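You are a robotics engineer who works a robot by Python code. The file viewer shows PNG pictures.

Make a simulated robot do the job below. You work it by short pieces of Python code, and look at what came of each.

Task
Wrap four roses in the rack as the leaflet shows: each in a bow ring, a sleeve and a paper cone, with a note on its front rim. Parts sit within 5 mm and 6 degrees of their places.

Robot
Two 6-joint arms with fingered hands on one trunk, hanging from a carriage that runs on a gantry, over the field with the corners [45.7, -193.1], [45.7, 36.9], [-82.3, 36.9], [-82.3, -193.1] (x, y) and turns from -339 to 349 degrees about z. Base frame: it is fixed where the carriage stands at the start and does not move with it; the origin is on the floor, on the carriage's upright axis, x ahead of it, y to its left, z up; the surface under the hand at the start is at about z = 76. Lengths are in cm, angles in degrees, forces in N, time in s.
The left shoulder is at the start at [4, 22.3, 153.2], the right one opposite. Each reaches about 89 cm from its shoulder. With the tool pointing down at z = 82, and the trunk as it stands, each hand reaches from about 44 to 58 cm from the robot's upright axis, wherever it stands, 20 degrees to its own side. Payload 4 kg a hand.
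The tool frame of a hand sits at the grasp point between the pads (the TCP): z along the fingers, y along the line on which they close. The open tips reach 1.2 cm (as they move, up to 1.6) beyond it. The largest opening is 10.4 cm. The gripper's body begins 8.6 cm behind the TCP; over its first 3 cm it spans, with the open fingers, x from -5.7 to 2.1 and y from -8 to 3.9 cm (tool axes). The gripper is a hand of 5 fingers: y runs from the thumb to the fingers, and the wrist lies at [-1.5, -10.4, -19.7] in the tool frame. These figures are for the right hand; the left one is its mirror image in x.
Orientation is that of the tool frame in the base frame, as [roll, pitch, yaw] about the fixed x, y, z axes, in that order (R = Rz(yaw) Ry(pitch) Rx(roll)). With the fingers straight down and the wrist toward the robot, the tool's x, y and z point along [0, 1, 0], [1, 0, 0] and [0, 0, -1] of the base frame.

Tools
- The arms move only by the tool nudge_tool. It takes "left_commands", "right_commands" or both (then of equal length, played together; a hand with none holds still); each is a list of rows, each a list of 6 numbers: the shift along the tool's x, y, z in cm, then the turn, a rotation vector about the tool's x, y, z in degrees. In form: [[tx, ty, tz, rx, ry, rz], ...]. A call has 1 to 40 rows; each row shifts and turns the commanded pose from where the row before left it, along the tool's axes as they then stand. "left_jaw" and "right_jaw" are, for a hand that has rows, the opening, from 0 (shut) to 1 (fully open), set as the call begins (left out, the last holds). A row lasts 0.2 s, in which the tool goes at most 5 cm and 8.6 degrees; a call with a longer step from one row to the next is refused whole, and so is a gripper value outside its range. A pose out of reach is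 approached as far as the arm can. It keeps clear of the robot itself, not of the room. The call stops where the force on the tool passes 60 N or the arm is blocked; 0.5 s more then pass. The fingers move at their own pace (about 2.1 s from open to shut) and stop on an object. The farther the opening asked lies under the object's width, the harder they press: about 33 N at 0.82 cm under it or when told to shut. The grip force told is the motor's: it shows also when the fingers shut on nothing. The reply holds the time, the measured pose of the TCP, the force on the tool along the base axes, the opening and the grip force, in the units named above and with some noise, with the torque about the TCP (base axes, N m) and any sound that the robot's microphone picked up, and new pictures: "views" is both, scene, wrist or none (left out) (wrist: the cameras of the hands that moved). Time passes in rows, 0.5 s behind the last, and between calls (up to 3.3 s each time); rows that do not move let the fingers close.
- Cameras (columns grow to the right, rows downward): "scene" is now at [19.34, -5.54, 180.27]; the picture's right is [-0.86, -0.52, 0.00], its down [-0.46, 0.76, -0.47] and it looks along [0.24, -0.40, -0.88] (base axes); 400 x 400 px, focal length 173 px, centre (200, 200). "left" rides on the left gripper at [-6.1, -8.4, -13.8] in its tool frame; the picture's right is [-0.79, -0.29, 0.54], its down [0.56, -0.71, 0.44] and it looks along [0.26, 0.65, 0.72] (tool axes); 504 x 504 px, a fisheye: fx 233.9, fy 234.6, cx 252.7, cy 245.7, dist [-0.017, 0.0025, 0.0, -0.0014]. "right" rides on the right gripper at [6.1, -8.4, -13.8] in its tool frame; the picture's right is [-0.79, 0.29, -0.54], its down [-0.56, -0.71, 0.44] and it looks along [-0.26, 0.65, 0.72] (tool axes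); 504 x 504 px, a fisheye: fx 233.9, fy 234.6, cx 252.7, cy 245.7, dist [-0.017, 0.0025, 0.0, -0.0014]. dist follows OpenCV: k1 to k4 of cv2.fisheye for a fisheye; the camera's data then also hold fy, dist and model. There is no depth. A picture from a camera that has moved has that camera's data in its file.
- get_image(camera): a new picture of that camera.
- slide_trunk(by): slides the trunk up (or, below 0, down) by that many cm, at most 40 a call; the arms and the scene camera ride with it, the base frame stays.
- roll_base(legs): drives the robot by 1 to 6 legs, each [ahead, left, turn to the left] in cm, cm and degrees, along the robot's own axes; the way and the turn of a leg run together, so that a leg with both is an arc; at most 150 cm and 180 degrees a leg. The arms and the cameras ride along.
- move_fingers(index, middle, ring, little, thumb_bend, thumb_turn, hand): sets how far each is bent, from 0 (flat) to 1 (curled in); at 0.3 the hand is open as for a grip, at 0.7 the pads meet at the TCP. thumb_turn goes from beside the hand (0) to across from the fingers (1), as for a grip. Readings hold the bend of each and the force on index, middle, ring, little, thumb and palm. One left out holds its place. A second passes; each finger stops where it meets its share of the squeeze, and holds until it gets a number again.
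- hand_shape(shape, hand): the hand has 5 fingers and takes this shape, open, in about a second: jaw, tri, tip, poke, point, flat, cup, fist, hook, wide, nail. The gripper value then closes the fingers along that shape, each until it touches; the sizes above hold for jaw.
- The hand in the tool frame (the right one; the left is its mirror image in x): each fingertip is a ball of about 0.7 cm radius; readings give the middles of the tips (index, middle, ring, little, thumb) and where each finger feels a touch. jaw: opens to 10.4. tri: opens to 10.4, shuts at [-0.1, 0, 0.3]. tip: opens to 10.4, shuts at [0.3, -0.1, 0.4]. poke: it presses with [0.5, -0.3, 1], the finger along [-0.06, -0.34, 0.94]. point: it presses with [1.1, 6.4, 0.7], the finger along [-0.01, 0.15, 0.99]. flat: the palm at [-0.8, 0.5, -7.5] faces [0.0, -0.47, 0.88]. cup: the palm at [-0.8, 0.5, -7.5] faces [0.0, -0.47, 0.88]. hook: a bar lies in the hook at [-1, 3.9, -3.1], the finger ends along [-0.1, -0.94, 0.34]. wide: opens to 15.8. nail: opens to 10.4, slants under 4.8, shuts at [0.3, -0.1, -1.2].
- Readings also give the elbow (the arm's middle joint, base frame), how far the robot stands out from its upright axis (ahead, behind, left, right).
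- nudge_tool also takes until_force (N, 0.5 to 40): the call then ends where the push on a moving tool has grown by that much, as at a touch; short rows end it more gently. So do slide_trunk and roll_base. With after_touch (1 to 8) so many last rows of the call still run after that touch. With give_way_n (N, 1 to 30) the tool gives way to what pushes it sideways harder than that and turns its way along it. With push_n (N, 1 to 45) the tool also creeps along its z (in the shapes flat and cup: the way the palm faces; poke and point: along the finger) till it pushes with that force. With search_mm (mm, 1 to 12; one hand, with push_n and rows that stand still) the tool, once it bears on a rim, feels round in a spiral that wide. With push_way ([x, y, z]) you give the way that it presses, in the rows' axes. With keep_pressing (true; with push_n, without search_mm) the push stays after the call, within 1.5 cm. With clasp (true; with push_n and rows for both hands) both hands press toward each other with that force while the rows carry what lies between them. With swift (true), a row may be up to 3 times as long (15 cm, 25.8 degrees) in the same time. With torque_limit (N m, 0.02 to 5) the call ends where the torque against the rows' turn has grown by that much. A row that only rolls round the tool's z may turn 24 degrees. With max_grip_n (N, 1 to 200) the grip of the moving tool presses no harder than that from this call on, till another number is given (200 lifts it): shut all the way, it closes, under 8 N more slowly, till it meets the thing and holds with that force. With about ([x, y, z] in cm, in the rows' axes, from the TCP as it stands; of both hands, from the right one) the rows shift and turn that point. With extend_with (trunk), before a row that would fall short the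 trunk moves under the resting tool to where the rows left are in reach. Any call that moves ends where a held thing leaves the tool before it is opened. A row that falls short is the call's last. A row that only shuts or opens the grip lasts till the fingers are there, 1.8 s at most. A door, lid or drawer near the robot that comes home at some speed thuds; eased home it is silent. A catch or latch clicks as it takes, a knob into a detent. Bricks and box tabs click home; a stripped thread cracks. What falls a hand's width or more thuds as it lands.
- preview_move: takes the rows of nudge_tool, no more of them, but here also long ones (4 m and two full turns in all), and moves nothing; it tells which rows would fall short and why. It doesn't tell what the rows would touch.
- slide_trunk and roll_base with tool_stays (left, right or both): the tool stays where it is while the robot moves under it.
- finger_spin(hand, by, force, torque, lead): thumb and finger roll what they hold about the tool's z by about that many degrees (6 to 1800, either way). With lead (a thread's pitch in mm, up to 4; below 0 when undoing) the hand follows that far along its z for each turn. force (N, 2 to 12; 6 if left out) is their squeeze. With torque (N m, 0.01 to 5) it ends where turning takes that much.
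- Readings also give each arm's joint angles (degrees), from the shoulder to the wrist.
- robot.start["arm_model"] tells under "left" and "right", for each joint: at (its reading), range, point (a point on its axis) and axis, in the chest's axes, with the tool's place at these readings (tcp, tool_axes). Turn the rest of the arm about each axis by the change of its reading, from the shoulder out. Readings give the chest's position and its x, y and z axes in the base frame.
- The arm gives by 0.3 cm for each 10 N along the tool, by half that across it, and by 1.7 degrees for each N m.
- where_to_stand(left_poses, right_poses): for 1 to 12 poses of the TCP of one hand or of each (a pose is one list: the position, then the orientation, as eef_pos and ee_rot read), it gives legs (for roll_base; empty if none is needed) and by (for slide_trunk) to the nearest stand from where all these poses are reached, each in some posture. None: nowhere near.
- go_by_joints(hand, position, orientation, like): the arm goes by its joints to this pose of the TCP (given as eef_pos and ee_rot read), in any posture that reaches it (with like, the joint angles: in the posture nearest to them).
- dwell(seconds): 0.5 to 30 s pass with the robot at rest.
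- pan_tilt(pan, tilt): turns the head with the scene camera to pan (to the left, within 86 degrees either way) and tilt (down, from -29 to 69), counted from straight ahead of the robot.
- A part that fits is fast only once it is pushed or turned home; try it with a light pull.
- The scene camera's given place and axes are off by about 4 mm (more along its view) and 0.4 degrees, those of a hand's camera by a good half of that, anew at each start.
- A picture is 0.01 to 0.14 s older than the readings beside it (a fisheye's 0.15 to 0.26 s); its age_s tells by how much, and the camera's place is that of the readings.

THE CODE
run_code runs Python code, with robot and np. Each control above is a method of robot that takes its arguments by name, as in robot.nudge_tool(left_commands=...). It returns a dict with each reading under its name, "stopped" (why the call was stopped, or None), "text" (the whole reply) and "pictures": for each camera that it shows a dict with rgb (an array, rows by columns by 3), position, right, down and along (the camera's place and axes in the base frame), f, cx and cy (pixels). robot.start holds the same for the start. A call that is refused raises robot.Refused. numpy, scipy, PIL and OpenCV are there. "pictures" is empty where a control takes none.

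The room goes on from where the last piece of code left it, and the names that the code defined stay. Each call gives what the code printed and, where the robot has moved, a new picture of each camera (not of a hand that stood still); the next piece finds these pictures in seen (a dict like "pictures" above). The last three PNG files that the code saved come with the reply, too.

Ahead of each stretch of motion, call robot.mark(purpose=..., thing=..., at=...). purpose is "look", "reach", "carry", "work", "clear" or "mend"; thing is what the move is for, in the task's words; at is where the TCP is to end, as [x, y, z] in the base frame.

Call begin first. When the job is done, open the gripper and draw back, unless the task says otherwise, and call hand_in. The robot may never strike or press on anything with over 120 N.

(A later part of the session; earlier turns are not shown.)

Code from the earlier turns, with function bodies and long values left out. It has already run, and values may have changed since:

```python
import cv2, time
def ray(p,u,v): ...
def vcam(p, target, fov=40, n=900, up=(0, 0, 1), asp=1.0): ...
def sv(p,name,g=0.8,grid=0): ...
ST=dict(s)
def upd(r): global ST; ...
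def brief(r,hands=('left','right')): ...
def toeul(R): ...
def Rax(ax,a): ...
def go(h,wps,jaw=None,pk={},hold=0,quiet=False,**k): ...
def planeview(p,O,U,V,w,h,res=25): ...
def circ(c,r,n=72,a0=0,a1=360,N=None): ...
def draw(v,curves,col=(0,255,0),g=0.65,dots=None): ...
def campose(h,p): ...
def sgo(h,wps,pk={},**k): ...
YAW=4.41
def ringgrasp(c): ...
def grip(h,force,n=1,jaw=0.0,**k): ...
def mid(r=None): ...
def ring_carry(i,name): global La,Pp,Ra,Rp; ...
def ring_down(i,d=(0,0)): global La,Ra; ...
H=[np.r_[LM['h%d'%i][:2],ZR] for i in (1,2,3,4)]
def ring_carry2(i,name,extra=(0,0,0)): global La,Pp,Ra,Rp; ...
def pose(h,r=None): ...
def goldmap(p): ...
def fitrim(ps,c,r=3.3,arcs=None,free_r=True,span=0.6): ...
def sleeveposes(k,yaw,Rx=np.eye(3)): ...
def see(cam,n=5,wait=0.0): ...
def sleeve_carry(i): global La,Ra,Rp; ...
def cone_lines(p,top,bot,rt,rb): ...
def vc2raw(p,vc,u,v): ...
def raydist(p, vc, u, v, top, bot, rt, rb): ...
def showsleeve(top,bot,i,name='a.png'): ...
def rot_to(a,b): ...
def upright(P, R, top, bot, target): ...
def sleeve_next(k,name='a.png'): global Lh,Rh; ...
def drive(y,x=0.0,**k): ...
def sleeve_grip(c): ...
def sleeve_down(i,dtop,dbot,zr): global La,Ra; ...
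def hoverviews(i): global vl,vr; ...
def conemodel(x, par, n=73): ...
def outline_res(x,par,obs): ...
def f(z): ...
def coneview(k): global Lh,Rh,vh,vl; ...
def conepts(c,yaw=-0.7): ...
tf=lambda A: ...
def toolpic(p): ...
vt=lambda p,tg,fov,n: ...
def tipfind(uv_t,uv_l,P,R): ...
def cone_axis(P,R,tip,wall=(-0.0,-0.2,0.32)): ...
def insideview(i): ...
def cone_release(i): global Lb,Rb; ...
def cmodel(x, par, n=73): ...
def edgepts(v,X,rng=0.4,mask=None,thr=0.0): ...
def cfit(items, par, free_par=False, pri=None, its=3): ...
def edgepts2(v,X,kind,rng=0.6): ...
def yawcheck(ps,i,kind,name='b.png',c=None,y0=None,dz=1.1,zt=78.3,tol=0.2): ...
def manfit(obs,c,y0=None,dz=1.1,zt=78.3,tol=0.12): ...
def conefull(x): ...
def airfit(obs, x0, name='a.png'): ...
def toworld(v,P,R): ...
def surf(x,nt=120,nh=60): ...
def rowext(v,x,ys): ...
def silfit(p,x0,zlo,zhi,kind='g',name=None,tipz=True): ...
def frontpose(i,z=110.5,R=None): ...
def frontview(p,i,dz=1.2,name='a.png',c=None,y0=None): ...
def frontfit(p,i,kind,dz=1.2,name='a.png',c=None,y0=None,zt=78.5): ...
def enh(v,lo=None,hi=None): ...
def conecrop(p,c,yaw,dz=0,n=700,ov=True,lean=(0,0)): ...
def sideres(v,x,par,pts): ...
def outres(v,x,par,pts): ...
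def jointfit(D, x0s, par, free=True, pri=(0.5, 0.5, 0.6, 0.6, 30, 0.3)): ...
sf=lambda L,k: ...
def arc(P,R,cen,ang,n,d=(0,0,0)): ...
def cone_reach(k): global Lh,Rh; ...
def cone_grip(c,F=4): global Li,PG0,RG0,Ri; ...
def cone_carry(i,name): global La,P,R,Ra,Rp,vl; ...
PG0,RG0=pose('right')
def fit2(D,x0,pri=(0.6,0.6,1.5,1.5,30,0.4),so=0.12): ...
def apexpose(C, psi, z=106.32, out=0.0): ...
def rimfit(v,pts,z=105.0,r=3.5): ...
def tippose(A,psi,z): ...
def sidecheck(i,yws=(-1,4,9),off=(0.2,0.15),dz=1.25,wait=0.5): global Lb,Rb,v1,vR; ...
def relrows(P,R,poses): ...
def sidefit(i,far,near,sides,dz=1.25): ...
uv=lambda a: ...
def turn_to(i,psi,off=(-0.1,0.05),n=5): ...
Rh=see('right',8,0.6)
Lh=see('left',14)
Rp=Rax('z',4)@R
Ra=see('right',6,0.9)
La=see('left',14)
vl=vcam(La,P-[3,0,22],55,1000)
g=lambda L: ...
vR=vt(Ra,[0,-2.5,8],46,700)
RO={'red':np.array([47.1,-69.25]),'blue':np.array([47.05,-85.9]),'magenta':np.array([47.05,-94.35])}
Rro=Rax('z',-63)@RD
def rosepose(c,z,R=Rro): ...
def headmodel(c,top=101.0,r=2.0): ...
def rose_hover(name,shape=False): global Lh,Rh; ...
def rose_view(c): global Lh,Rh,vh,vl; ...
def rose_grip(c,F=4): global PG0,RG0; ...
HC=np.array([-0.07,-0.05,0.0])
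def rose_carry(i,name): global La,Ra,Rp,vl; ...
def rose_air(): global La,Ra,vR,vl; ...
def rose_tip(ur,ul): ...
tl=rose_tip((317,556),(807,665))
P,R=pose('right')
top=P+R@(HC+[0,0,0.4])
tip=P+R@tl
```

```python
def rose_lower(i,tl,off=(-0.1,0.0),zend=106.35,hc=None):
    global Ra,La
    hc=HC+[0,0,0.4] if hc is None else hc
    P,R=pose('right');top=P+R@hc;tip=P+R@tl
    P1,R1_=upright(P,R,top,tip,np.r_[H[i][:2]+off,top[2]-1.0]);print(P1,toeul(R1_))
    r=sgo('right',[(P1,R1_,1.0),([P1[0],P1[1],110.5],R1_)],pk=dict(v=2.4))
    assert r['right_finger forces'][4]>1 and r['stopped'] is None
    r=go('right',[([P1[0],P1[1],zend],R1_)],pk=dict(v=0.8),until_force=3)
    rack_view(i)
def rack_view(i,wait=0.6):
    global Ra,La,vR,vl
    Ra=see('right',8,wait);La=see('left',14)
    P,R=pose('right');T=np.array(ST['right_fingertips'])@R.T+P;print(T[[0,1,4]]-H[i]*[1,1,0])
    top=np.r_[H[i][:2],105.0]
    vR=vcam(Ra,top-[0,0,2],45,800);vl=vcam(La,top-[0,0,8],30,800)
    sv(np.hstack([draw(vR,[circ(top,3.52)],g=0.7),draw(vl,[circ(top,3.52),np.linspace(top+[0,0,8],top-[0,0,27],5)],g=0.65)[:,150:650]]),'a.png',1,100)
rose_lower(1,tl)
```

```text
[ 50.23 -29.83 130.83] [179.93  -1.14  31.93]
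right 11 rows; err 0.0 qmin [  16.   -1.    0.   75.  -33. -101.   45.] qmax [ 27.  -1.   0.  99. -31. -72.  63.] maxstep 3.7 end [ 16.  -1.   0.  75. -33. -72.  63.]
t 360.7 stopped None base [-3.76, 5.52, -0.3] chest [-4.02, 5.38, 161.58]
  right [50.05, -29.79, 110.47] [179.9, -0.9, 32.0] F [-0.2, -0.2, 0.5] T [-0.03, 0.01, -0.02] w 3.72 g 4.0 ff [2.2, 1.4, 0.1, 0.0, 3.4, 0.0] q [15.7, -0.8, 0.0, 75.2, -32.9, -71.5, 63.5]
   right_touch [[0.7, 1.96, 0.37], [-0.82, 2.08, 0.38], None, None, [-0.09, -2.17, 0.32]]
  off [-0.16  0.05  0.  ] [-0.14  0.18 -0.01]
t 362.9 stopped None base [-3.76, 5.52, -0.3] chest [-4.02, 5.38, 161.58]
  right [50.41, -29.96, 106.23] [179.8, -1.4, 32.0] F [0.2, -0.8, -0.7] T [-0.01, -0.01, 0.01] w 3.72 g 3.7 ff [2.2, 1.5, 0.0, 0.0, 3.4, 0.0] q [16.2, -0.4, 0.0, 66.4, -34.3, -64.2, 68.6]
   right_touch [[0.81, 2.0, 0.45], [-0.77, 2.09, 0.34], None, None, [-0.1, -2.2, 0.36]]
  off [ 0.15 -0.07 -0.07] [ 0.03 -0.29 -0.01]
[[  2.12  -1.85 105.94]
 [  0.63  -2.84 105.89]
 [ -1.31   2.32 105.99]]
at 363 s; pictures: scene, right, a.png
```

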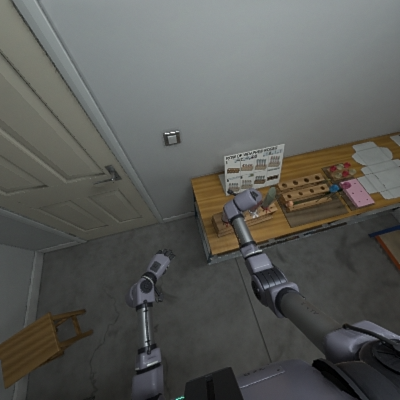

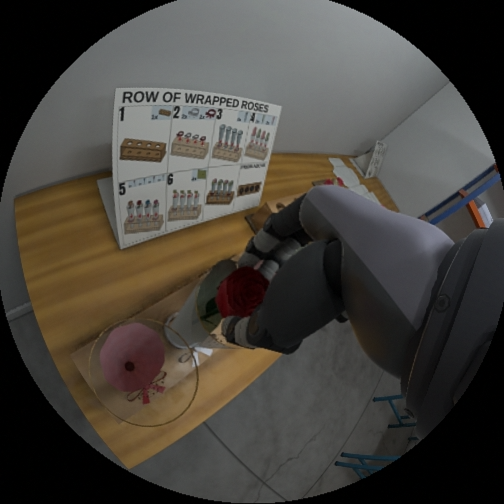

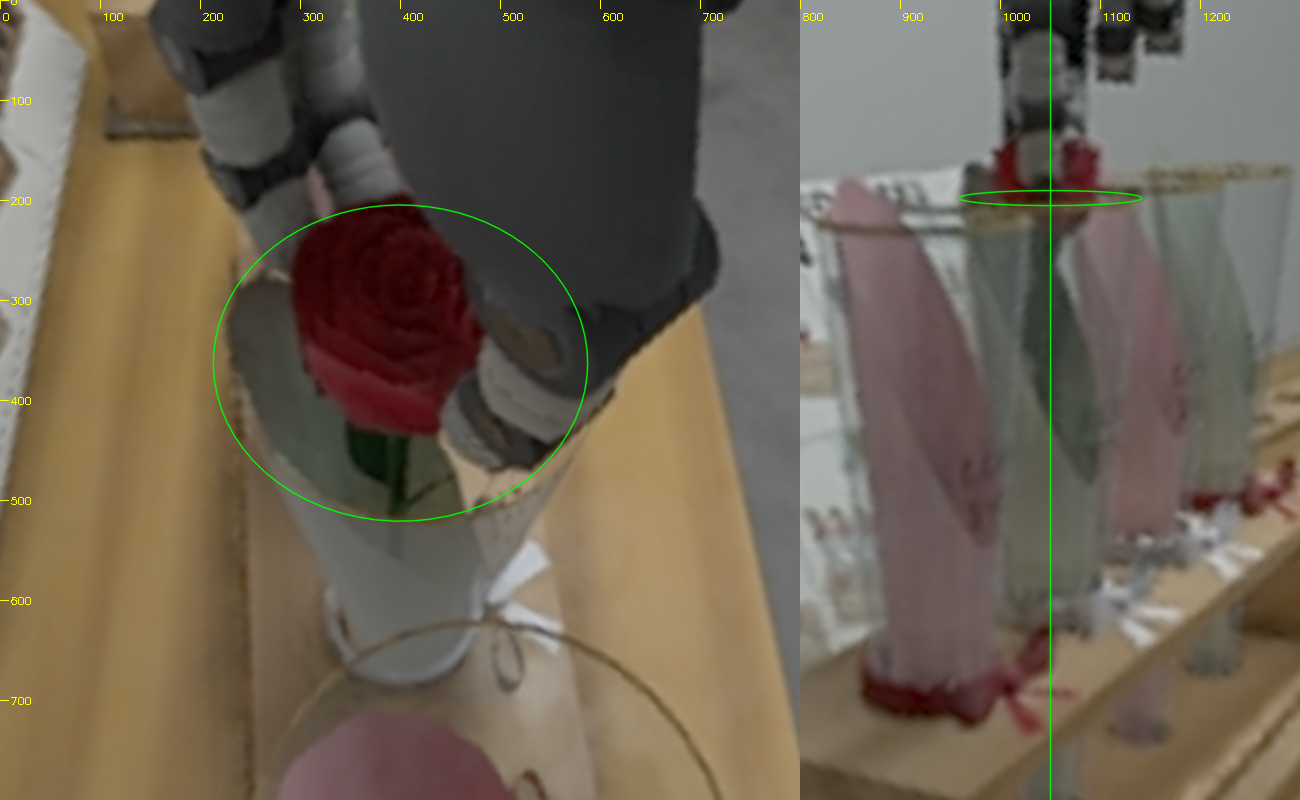

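```python
def rose_release(i,name):
    P,R=pose('right')
    robot.mark(purpose='clear',thing=name+' rose',at=(P+[0,0,2.6]).round(1).tolist())
    up=R.T@np.array([0,0,1.0])
    r=upd(robot.nudge_tool(right_commands=[[0]*6]*3+[list(up*s)+[0,0,0] for s in (0.6,1.2,0.8)],right_jaw=0.46));brief(r,('right',));print([l for l in r['text'].split('\n') if 'ound' in l or 'left the' in l])
    rack_view(i)
rose_release(1,'red')
v=vcam(Ra,np.r_[H[1][:2],101],30,700);sv(enh(v),'b.png',1,100)
```

```text
t 365.4 stopped None base [-3.76, 5.52, -0.3] chest [-4.02, 5.38, 161.58]
  right [50.35, -29.89, 109.0] [179.9, -1.4, 31.9] F [0.4, -0.9, -0.6] T [-0.05, -0.03, 0.01] w 4.76 g 0.0 ff [0.1, 0.0, 0.1, 0.0, 0.1, 0.0] q [15.8, -0.5, 0.0, 72.2, -33.1, -68.6, 65.4]
[]
[[  2.39  -2.28 108.6 ]
 [  0.89  -3.19 108.53]
 [ -1.65   2.66 108.71]]
at 365 s; pictures: scene, right, a.png, b.png
```

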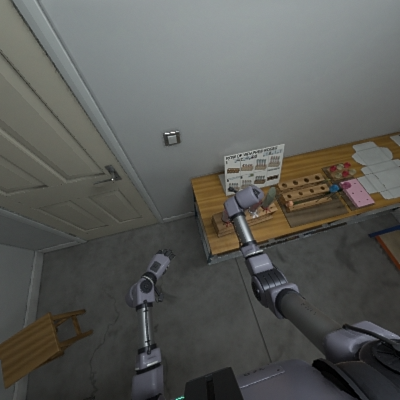

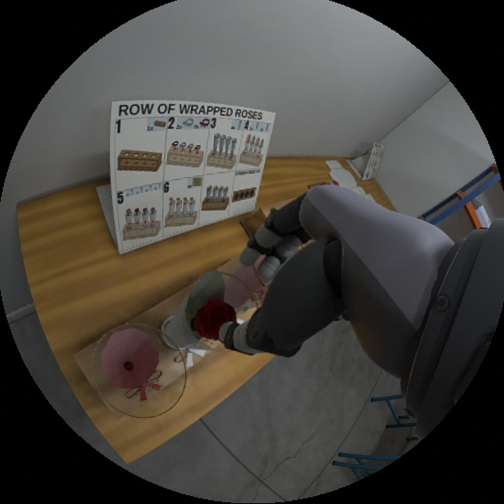

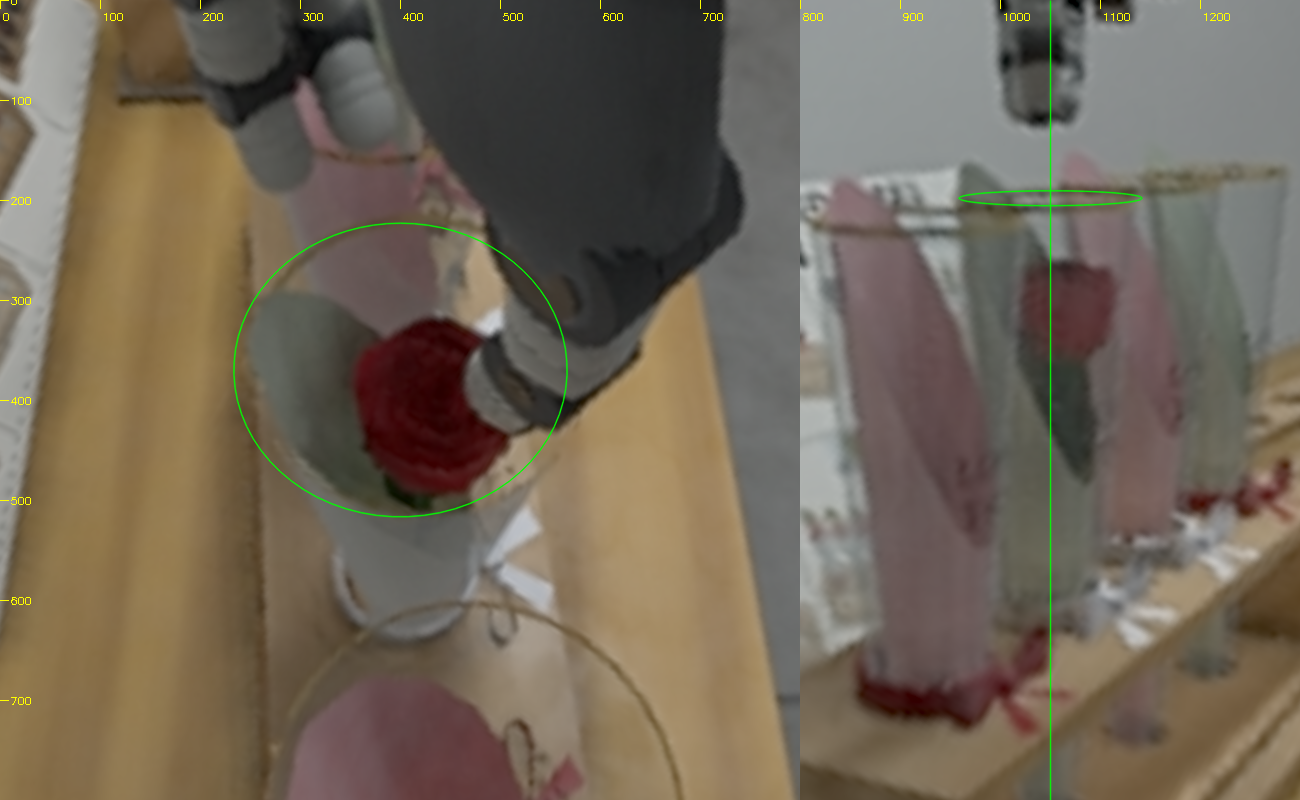

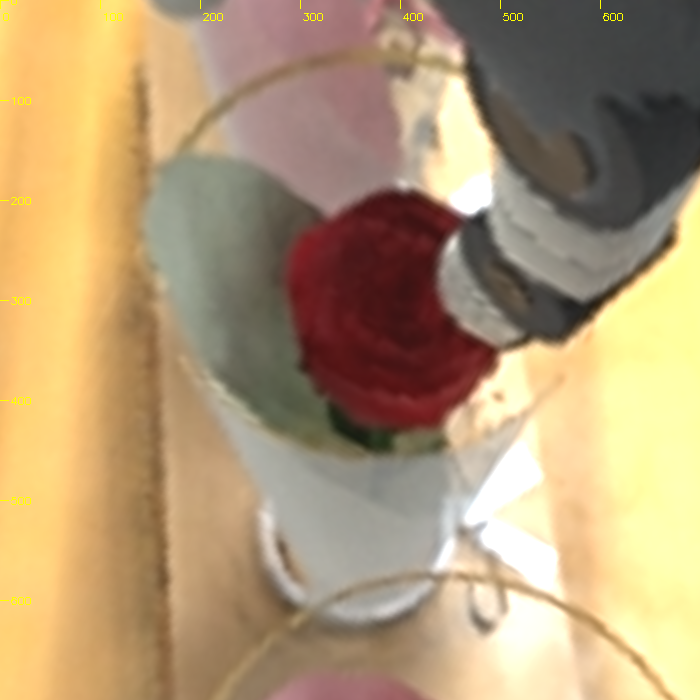

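```python
R2rose,L2rose=Ra,La
RO['blue']=np.array([47.3,-85.95]);RO['magenta']=np.array([47.2,-94.4])
rose_hover('blue')
```

```text
drive [-4.4, -51.2, -0.4] None 368.9
right 5 rows; err 0.0 qmin [ 14.  -2.   0.  64. -38. -69.  67.] qmax [ 15.  -1.   0.  72. -34. -65.  75.] maxstep 3.1 end [ 14.  -2.   0.  64. -38. -65.  75.]
t 370.9 stopped None base [-4.4, -51.25, -0.4] chest [-4.25, -51.17, 161.65]
  right [47.43, -85.91, 103.53] [179.9, -0.1, 27.0] F [0.0, 0.3, -1.2] T [0.02, -0.04, -0.03] w 6.14 g 0.0 ff [0.1, 0.0, 0.1, 0.0, 0.0, 0.1] q [13.9, -1.8, 0.0, 64.0, -38.5, -64.4, 75.7]
  off [-0.03  0.07  0.  ] [-0.1  -0.15 -0.13]
[[ 49.91 -88.83 103.19]
 [ 48.23 -89.81 103.23]
 [ 45.55 -82.42 103.32]]
at 371 s; pictures: scene, right, left, a.png
```

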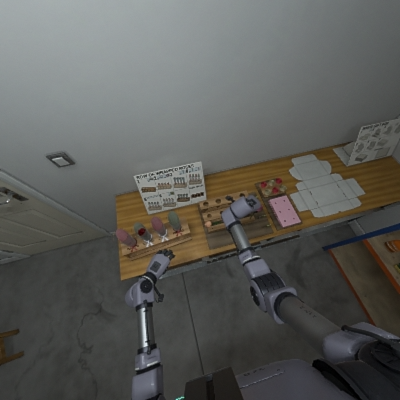

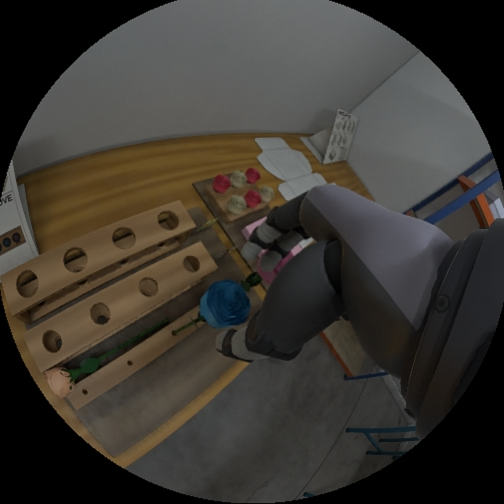

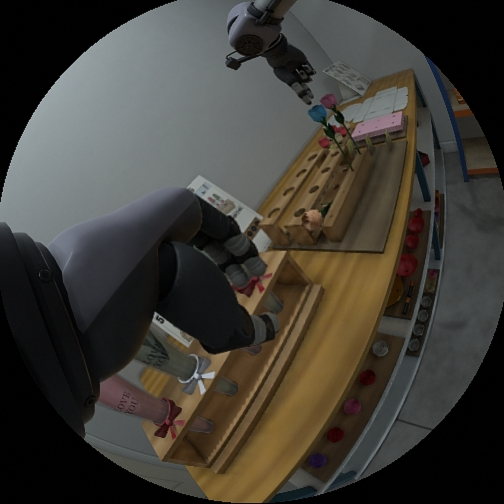

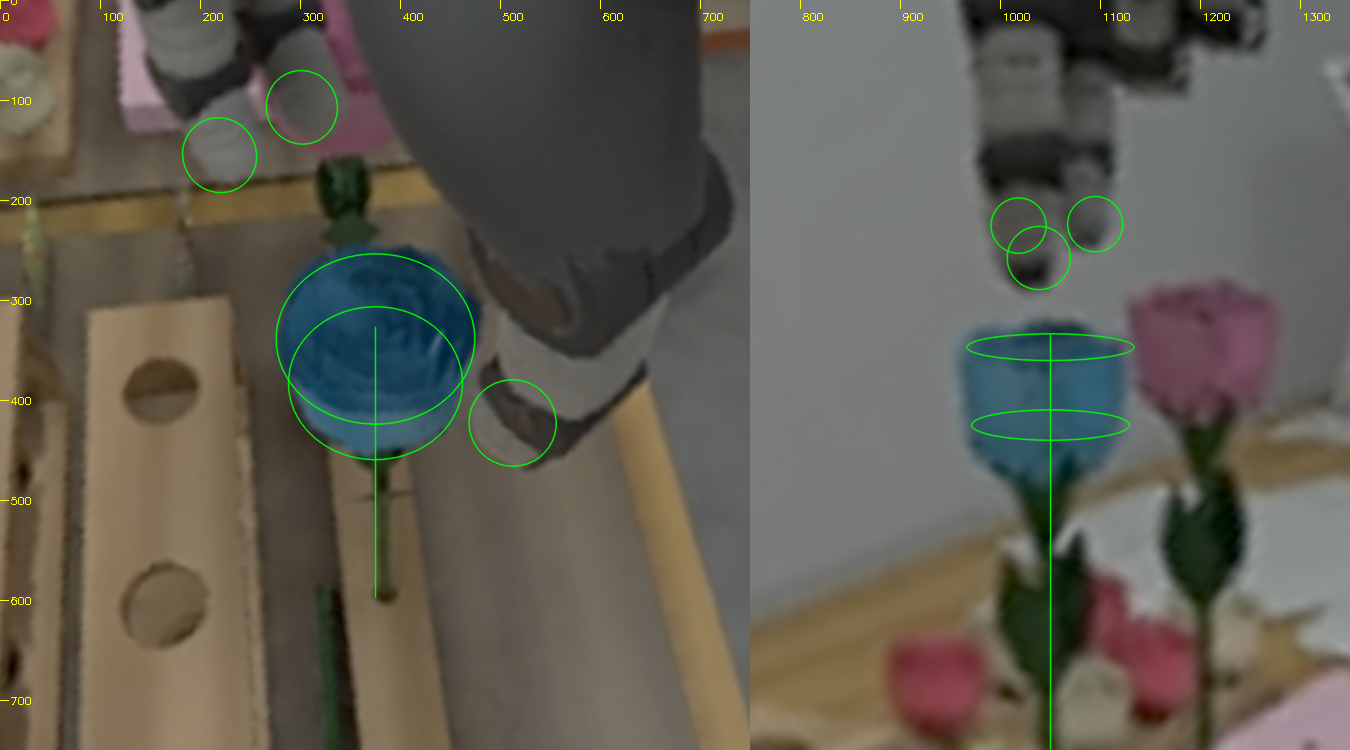

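```python
Rblue,Lblue=Rh,Lh
rose_grip(np.array([47.24,-85.98]))
rose_carry(2,'blue')
```

```text
t 372.4 stopped None base [-4.4, -51.25, -0.4] chest [-4.25, -51.17, 161.65]
  right [47.33, -86.04, 100.01] [179.9, -0.1, 27.0] F [-0.1, -0.2, -0.1] T [0.01, -0.03, 0.01] w 5.39 g 0.0 ff [0.0, 0.0, 0.1, 0.0, 0.0, 0.0] q [15.6, -1.4, 0.0, 54.7, -40.7, -58.3, 81.2]
  off [ 0.02  0.03 -0.08] [-0.04 -0.2  -0.09]
t 374.7 stopped None base [-4.4, -51.25, -0.4] chest [-4.25, -51.18, 161.65]
  right [47.33, -86.06, 100.02] [179.9, -0.1, 27.0] F [0.3, 0.2, 0.1] T [0.0, 0.03, -0.01] w 3.84 g 3.2 ff [1.4, 2.1, 0.0, 0.0, 3.5, 0.1] q [15.6, -1.3, 0.0, 54.7, -40.7, -58.3, 81.2]
   left_mean force [-0.19, -0.08, 0.07]
   right_mean force [0.05, -0.09, 0.21]
   right_touch [[0.59, 2.01, 0.38], [-0.91, 2.02, 0.41], None, None, [-0.09, -2.19, 0.32]]
[[0.84, 2.51, 0.38], [-1.0, 2.48, 0.45], [-2.71, -0.59, -6.09], [-4.21, -0.93, -6.72], [-0.04, -2.78, 0.29]]
right 6 rows; err 0.0 qmin [ 13.  -2.   0.  57. -40. -70.  71.] qmax [ 15.  -1.   0.  72. -37. -60.  80.] maxstep 4.2 end [ 13.  -2.   0.  72. -37. -70.  71.]
t 376.3 stopped None base [-4.4, -51.25, -0.4] chest [-4.25, -51.18, 161.65]
  right [47.33, -86.11, 107.15] [-179.9, 0.2, 27.0] F [0.0, -0.4, 0.6] T [0.04, 0.01, -0.01] w 3.84 g 4.1 ff [1.5, 2.1, 0.0, 0.0, 3.6, 0.1] q [13.3, -1.9, 0.0, 72.0, -36.5, -70.6, 70.7]
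   right_touch [[0.62, 1.99, 0.39], [-0.84, 2.02, 0.42], None, None, [-0.12, -2.15, 0.34]]
  off [-0.01 -0.16  0.09] [0.07 0.44 0.04]
right 10 rows; err 0.0 qmin [  13.   -2.    0.   74.  -36. -102.   44.] qmax [ 30.  -2.   0.  96. -33. -73.  69.] maxstep 4.3 end [  30.   -2.    0.   96.  -33. -102.   44.]
t 378.7 stopped None base [-4.4, -51.25, -0.4] chest [-4.26, -51.17, 161.65]
  right [50.89, -86.12, 131.87] [-179.9, -0.2, 32.1] F [0.0, 0.8, 0.0] T [0.0, -0.01, 0.0] w 3.84 g 4.1 ff [1.4, 1.9, 0.1, 0.1, 3.5, 0.0] q [29.6, -1.8, 0.0, 96.6, -33.0, -102.0, 44.1]
   right_touch [[0.57, 2.0, 0.34], [-0.86, 2.03, 0.41], None, None, [-0.07, -2.24, 0.26]]
  off [-0.17  0.04 -0.02] [ 0.15 -0.13 -0.09]
drive [-4.61, -3.8, -0.2] None 381.7
[[0.84, 2.51, 0.38], [-1.0, 2.48, 0.45], [-2.74, -0.59, -6.18], [-4.26, -0.8, -6.8], [-0.04, -2.78, 0.29]] [1.5, 2.1, 0.0, 0.0, 3.5, 0.1]
[ 50.87 -38.8  132.02] [-179.95   -0.2    32.08]
at 382 s; pictures: scene, right, left, a.png
```

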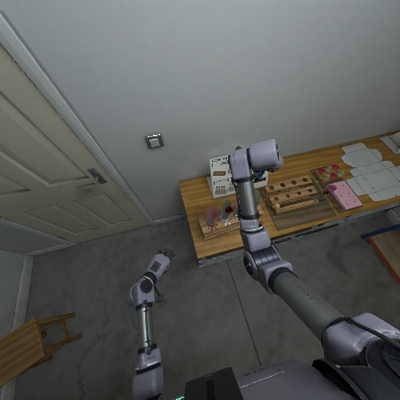

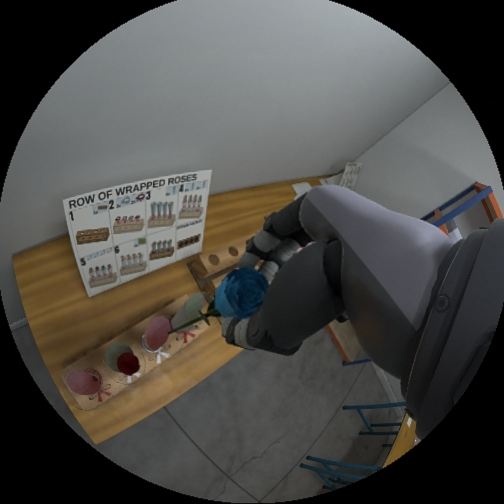

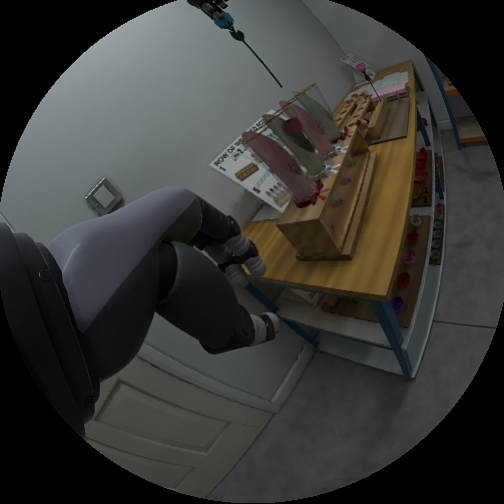

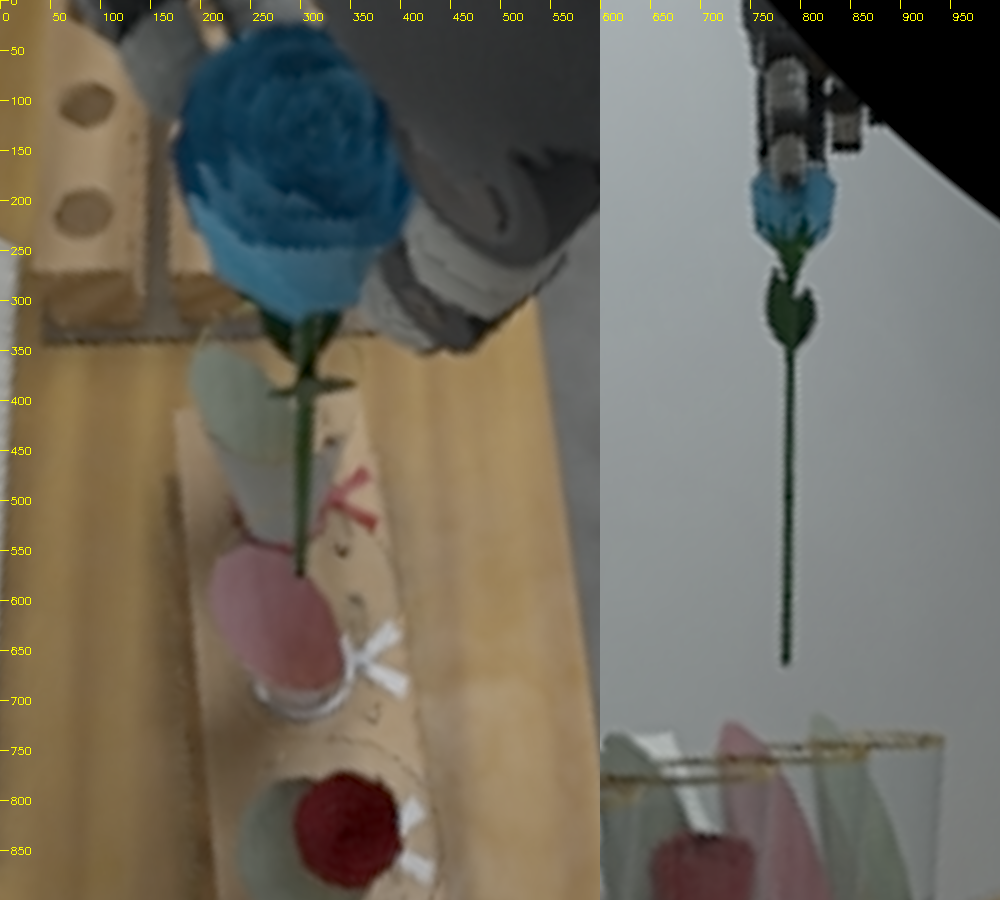

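```python
def rose_lower(i,tl,off=(-0.05,0.0),back=0.35,zend=106.4,hc=None):
    hc=HC+[0,0,0.4] if hc is None else hc
    P,R=pose('right');top=P+R@hc;tip=P+R@tl
    b=np.r_[back*uv(YAW),0];M=rot_to(top-tip,b+[0,0,23.0]);R1_=M@R
    P1=np.r_[H[i][:2]+off,top[2]-1.0]+b-R1_@hc;print(P1,toeul(R1_))
    r=sgo('right',[(P1,R1_,1.0),([P1[0],P1[1],110.5],R1_)],pk=dict(v=2.4))
    assert r['right_finger forces'][4]>1 and r['stopped'] is None
    r=go('right',[([P1[0],P1[1],zend],R1_)],pk=dict(v=0.8),until_force=3)
    assert r['stopped'] is None
    rack_view(i)
tl=rose_tip((300,576),(786,665))
rose_lower(2,tl)
```

```text
tip [ 51.06 -38.32 108.99] [ 50.88 -38.44 109.03] miss 0.22 tool [ 0.15 -0.32 23.03]
[ 51.35 -38.75 131.02] [179.73   1.33  32.09]
right 11 rows; err 0.0 qmin [  20.   -2.    0.   69.  -35. -101.   44.] qmax [ 30.  -2.   0.  94. -34. -71.  64.] maxstep 3.8 end [ 20.  -2.   0.  69. -35. -71.  64.]
t 384.9 stopped None base [-4.61, -3.75, -0.2] chest [-4.28, -3.93, 161.71]
  right [51.32, -38.77, 110.4] [179.6, 1.3, 31.9] F [0.1, 0.3, 0.3] T [0.0, 0.0, -0.01] w 3.85 g 3.9 ff [1.5, 2.0, 0.0, 0.1, 3.5, 0.1] q [19.5, -1.5, 0.0, 69.4, -35.1, -71.4, 63.7]
   right_touch [[0.62, 2.02, 0.44], [-0.92, 1.94, 0.38], None, None, [-0.07, -2.22, 0.36]]
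  off [-0.06 -0.05 -0.15] [-0.05 -0.05 -0.13]
t 387.0 stopped None base [-4.61, -3.75, -0.2] chest [-4.28, -3.92, 161.71]
  right [51.28, -38.82, 106.5] [179.6, 1.3, 31.9] F [0.4, 0.7, 0.0] T [0.04, 0.01, 0.03] w 3.85 g 3.8 ff [1.5, 2.0, 0.1, 0.1, 3.4, 0.0] q [20.1, -1.3, 0.0, 60.9, -36.6, -64.9, 68.6]
   right_touch [[0.53, 2.03, 0.43], [-0.83, 2.05, 0.37], None, None, [-0.12, -2.24, 0.32]]
  off [ 0.01 -0.1   0.13] [-0.05 -0.1  -0.2 ]
[[  2.44  -1.76 106.15]
 [  0.86  -2.71 106.12]
 [ -1.1    2.27 106.23]]
at 387 s; pictures: scene, right, a.png
```

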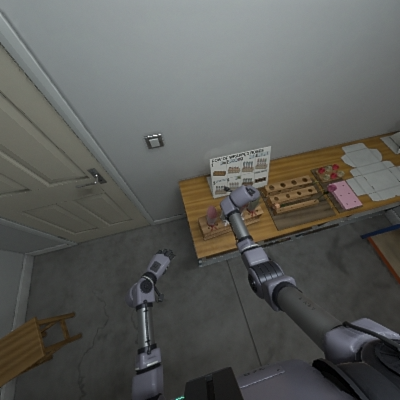

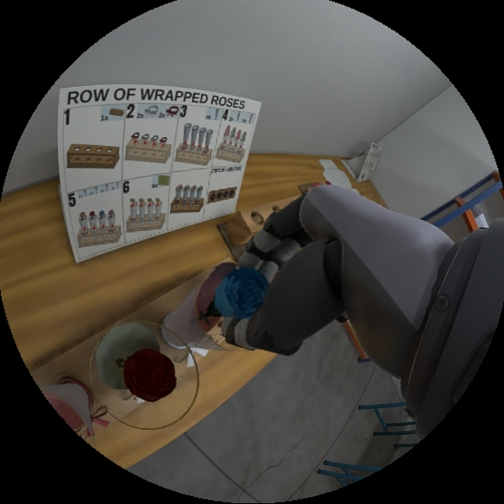

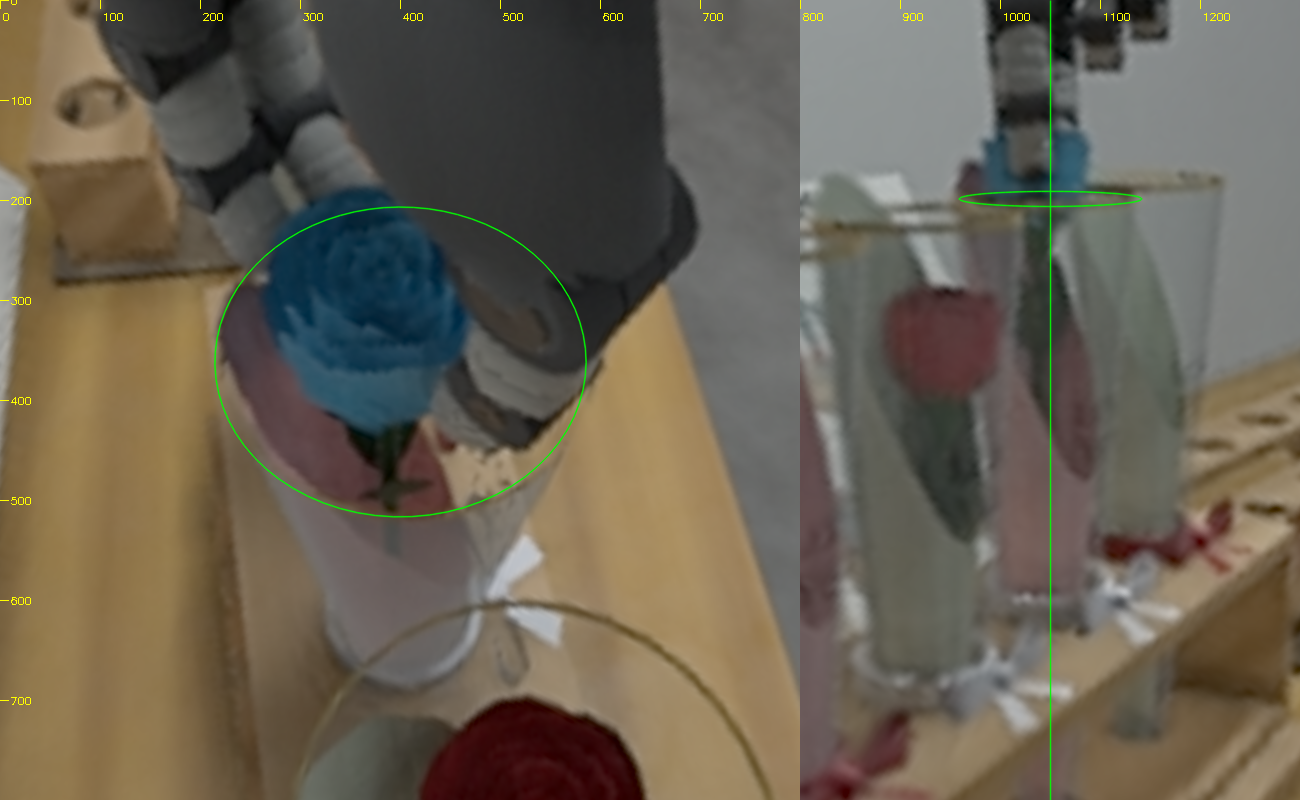

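```python
Rtop2=Ra
rose_release(2,'blue')
def topview(p,i,z,ov=True,n=600):
    # plane view at height z, rack front down
    c=np.r_[H[i][:2],z];U=-np.r_[uv(YAW+90),0];V=-np.r_[uv(YAW),0]
    im=planeview(p,c-5*U-5*V,U,V,10,10,res=n/10);im=np.clip((im/255)**0.65*255*1.1,0,255).astype(np.uint8).copy()
    if ov:
        for r_ in (2.05,): cv2.circle(im,(n//2,n//2),int(r_*n/10),(0,255,0),1)
        cv2.drawMarker(im,(n//2,n//2),(0,255,0))
    return im
sv(np.hstack([topview(Rtop2,1,102.0),topview(Ra,2,102.0)]),'b.png',1,60)
```

```text
t 389.4 stopped None base [-4.61, -3.75, -0.2] chest [-4.28, -3.92, 161.71]
  right [51.33, -38.8, 109.17] [179.6, 1.3, 31.9] F [0.0, -0.3, -0.4] T [-0.02, 0.02, 0.01] w 4.79 g 0.2 ff [0.0, 0.1, 0.1, 0.1, 0.1, 0.1] q [19.6, -1.4, 0.0, 66.8, -35.4, -69.3, 65.2]
[]
[[  2.65  -2.17 108.83]
 [  1.13  -3.13 108.81]
 [ -1.33   2.65 108.83]]
at 389 s; pictures: scene, right, a.png, b.png
```

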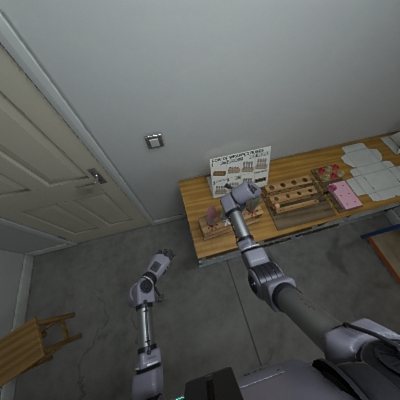

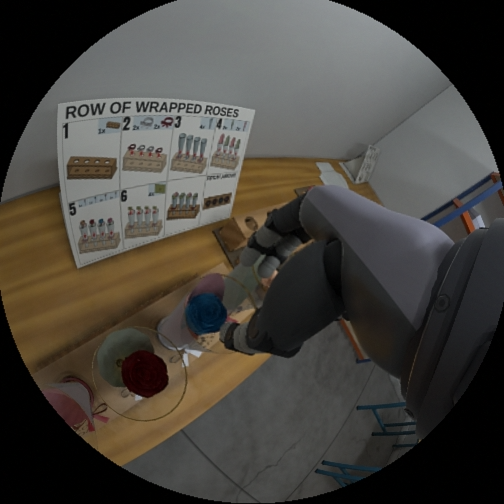

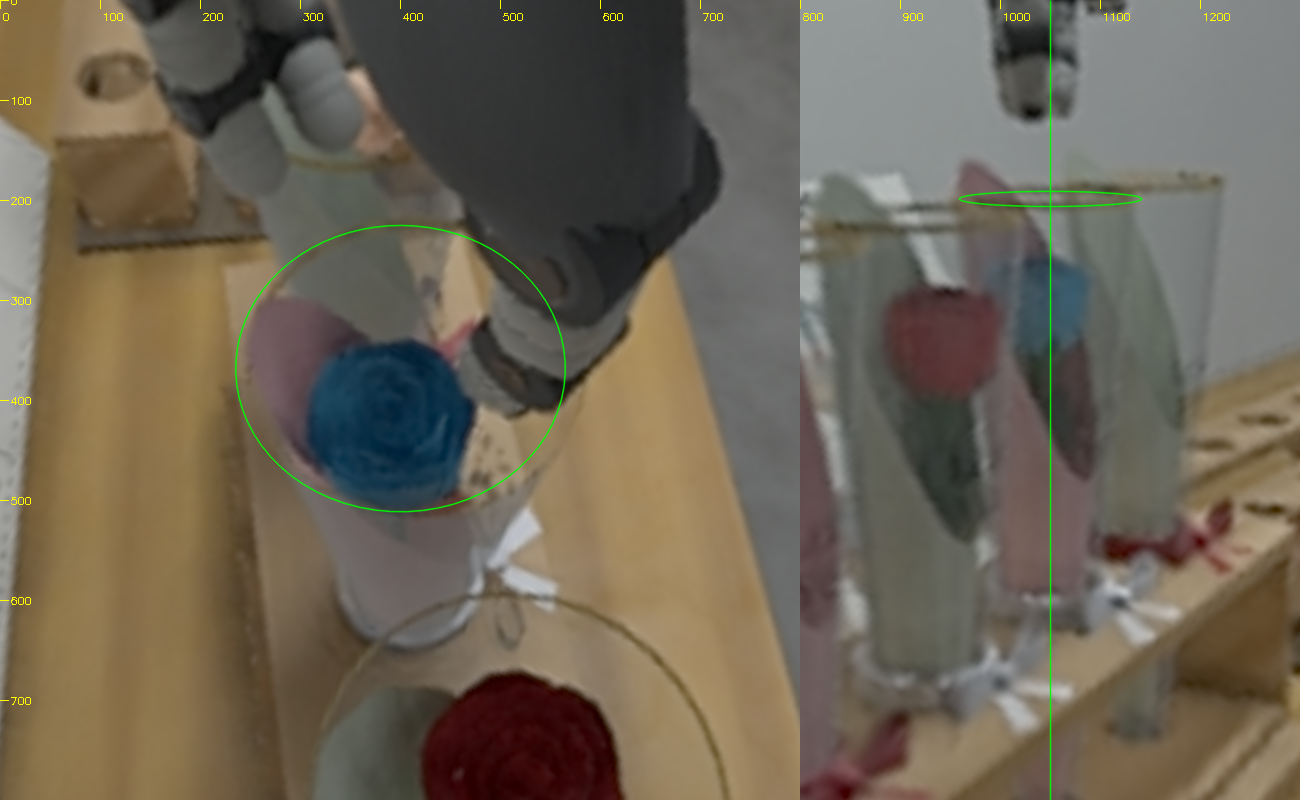

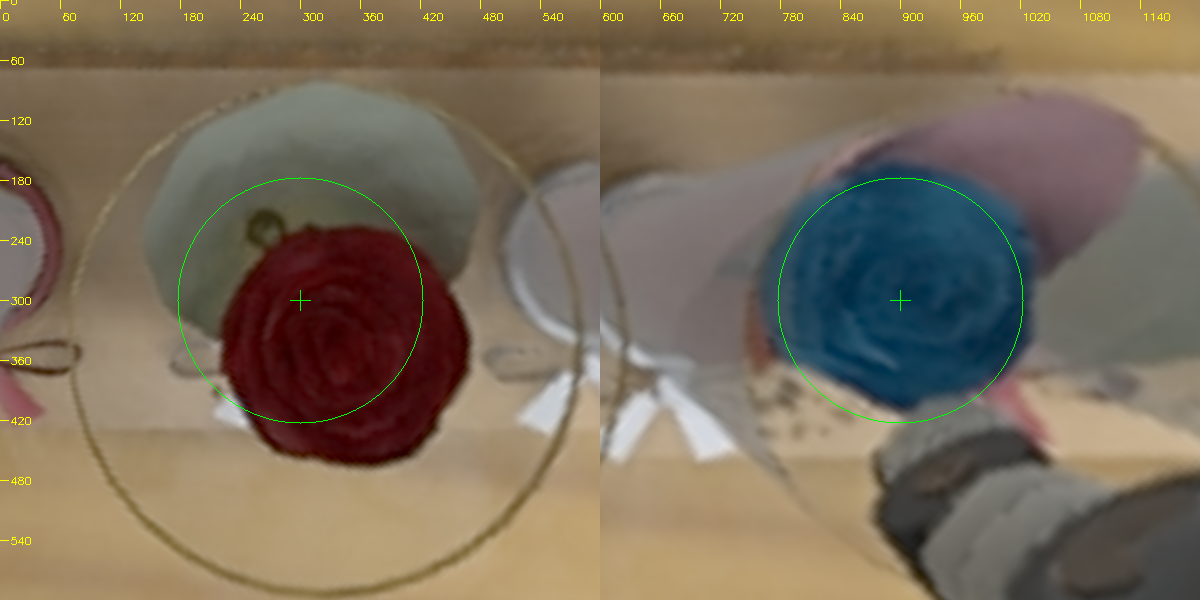

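```python
R3rose,L3rose=Ra,La
RO['magenta']=np.array([47.1,-94.45])
rose_hover('magenta')
```

```text
drive [-3.68, -60.36, -0.9] None 392.9
right 6 rows; err 0.0 qmin [ 13.  -3.   0.  65. -39. -70.  66.] qmax [ 18.  -2.   0.  71. -36. -65.  75.] maxstep 2.8 end [ 13.  -2.   0.  65. -39. -65.  75.]
t 395.1 stopped None base [-3.68, -60.41, -0.9] chest [-3.88, -60.26, 161.58]
  right [47.03, -94.21, 103.53] [-179.9, 0.0, 27.2] F [-0.5, -0.4, 0.0] T [0.0, 0.01, 0.01] w 5.98 g 0.0 ff [0.1, 0.0, 0.0, 0.1, 0.0, 0.0] q [13.3, -2.8, 0.0, 65.0, -39.2, -64.9, 75.3]
  off [-0.09  0.27 -0.02] [0.05 0.09 0.25]
[[ 49.57 -97.14 103.15]
 [ 47.92 -97.96 103.25]
 [ 45.38 -90.71 103.26]]
at 395 s; pictures: scene, right, left, a.png
```

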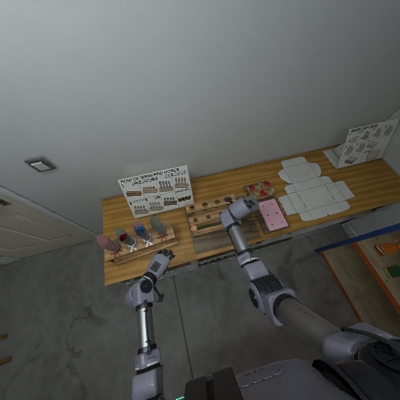

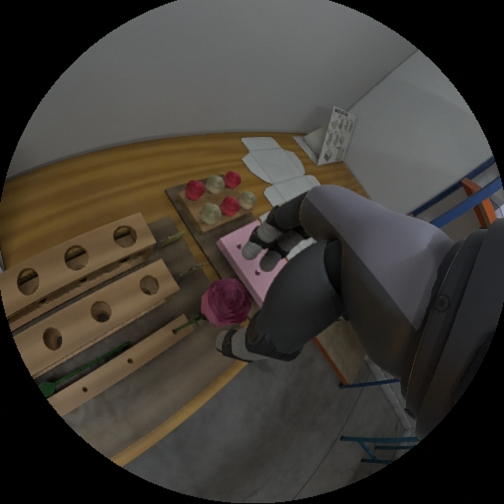

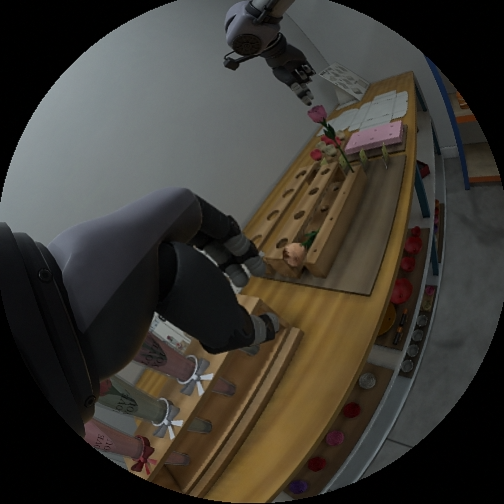

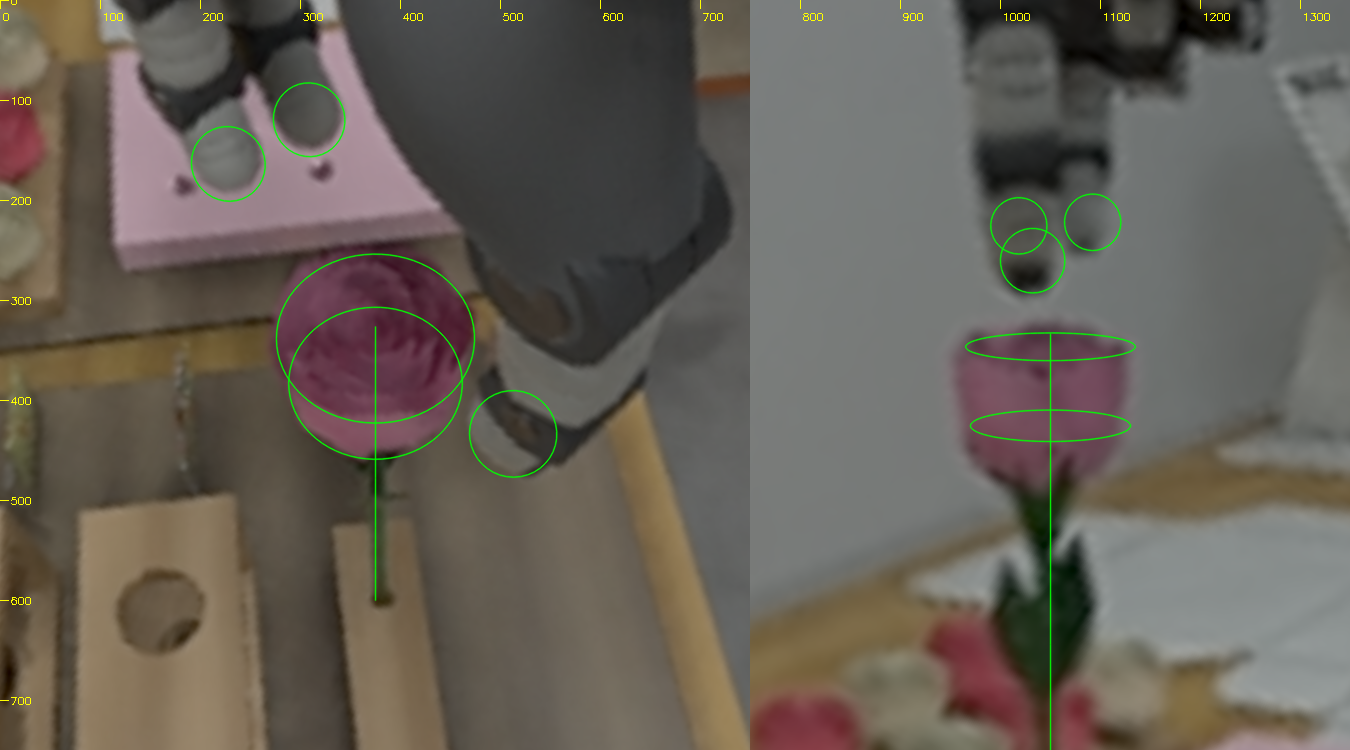

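```python
Rmag,Lmag=Rh,Lh
rose_grip(np.array([47.1,-94.42]))
rose_carry(3,'magenta')
```

```text
t 396.4 stopped None base [-3.68, -60.41, -0.9] chest [-3.87, -60.27, 161.58]
  right [47.31, -94.53, 100.15] [-179.8, 0.2, 26.8] F [0.5, 0.8, -0.4] T [0.0, -0.04, 0.0] w 5.25 g 0.0 ff [0.0, 0.0, 0.0, 0.1, 0.1, 0.0] q [15.2, -2.0, 0.0, 55.5, -41.0, -59.1, 81.0]
  off [ 0.05 -0.12  0.04] [ 0.08  0.21 -0.27]
t 398.4 stopped None base [-3.68, -60.41, -0.9] chest [-3.88, -60.27, 161.58]
  right [47.3, -94.5, 100.16] [-179.8, 0.2, 26.8] F [-0.3, -0.1, 1.0] T [0.0, 0.01, -0.01] w 3.86 g 3.8 ff [1.7, 2.3, 0.0, 0.0, 4.0, 0.0] q [15.1, -2.0, 0.0, 55.6, -41.0, -59.2, 80.9]
   left_mean force [0.07, -0.03, -0.08]
   right_mean force [-0.02, 0.0, 0.1]
   right_touch [[0.57, 1.98, 0.26], [-0.89, 2.07, 0.43], None, None, [-0.28, -2.23, 0.33]]
[[0.79, 2.51, 0.43], [-0.97, 2.61, 0.43], [-2.76, -0.59, -6.23], [-4.16, -0.89, -6.71], [0.0, -2.86, 0.3]]
right 6 rows; err 0.0 qmin [ 13.  -3.   0.  58. -40. -71.  71.] qmax [ 15.  -2.   0.  73. -37. -61.  80.] maxstep 4.1 end [ 13.  -3.   0.  73. -37. -71.  71.]
t 400.1 stopped None base [-3.68, -60.41, -0.9] chest [-3.88, -60.27, 161.58]
  right [47.25, -94.46, 107.21] [-179.8, 0.1, 26.8] F [-0.3, -1.0, -0.7] T [0.0, -0.02, 0.01] w 3.86 g 3.8 ff [1.7, 2.3, 0.1, 0.1, 3.9, 0.1] q [12.8, -2.9, 0.0, 72.7, -37.5, -70.8, 70.9]
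   right_touch [[0.62, 1.93, 0.4], [-0.88, 1.99, 0.42], None, None, [-0.22, -2.19, 0.35]]
  off [ 0.02  0.05 -0.03] [-0.02 -0.06 -0.02]
right 10 rows; err 0.0 qmin [  13.   -4.    0.   75.  -37. -102.   44.] qmax [ 30.  -3.   0.  95. -34. -73.  69.] maxstep 4.2 end [  30.   -3.    0.   95.  -34. -102.   44.]
t 402.4 stopped None base [-3.68, -60.41, -0.9] chest [-3.87, -60.27, 161.58]
  right [51.59, -94.46, 131.9] [179.7, -0.2, 31.9] F [-0.2, 0.1, -0.5] T [0.03, -0.05, 0.0] w 3.86 g 4.2 ff [1.7, 2.3, 0.0, 0.0, 4.0, 0.0] q [30.3, -3.4, 0.0, 95.3, -34.7, -101.2, 44.3]
   right_touch [[0.61, 1.98, 0.36], [-0.93, 2.04, 0.38], None, None, [-0.26, -2.2, 0.26]]
  off [-0.04  0.01 -0.07] [-0.08 -0.32 -0.28]
drive [-4.48, -13.3, 0.4] None 405.4
[[0.79, 2.51, 0.43], [-0.97, 2.61, 0.43], [-2.58, -0.53, -6.17], [-4.17, -0.87, -6.8], [0.0, -2.86, 0.3]] [1.7, 2.3, 0.1, 0.1, 3.9, 0.1]
[ 51.52 -47.09 132.01] [179.73  -0.26  32.74]
at 405 s; pictures: scene, right, left, a.png
```

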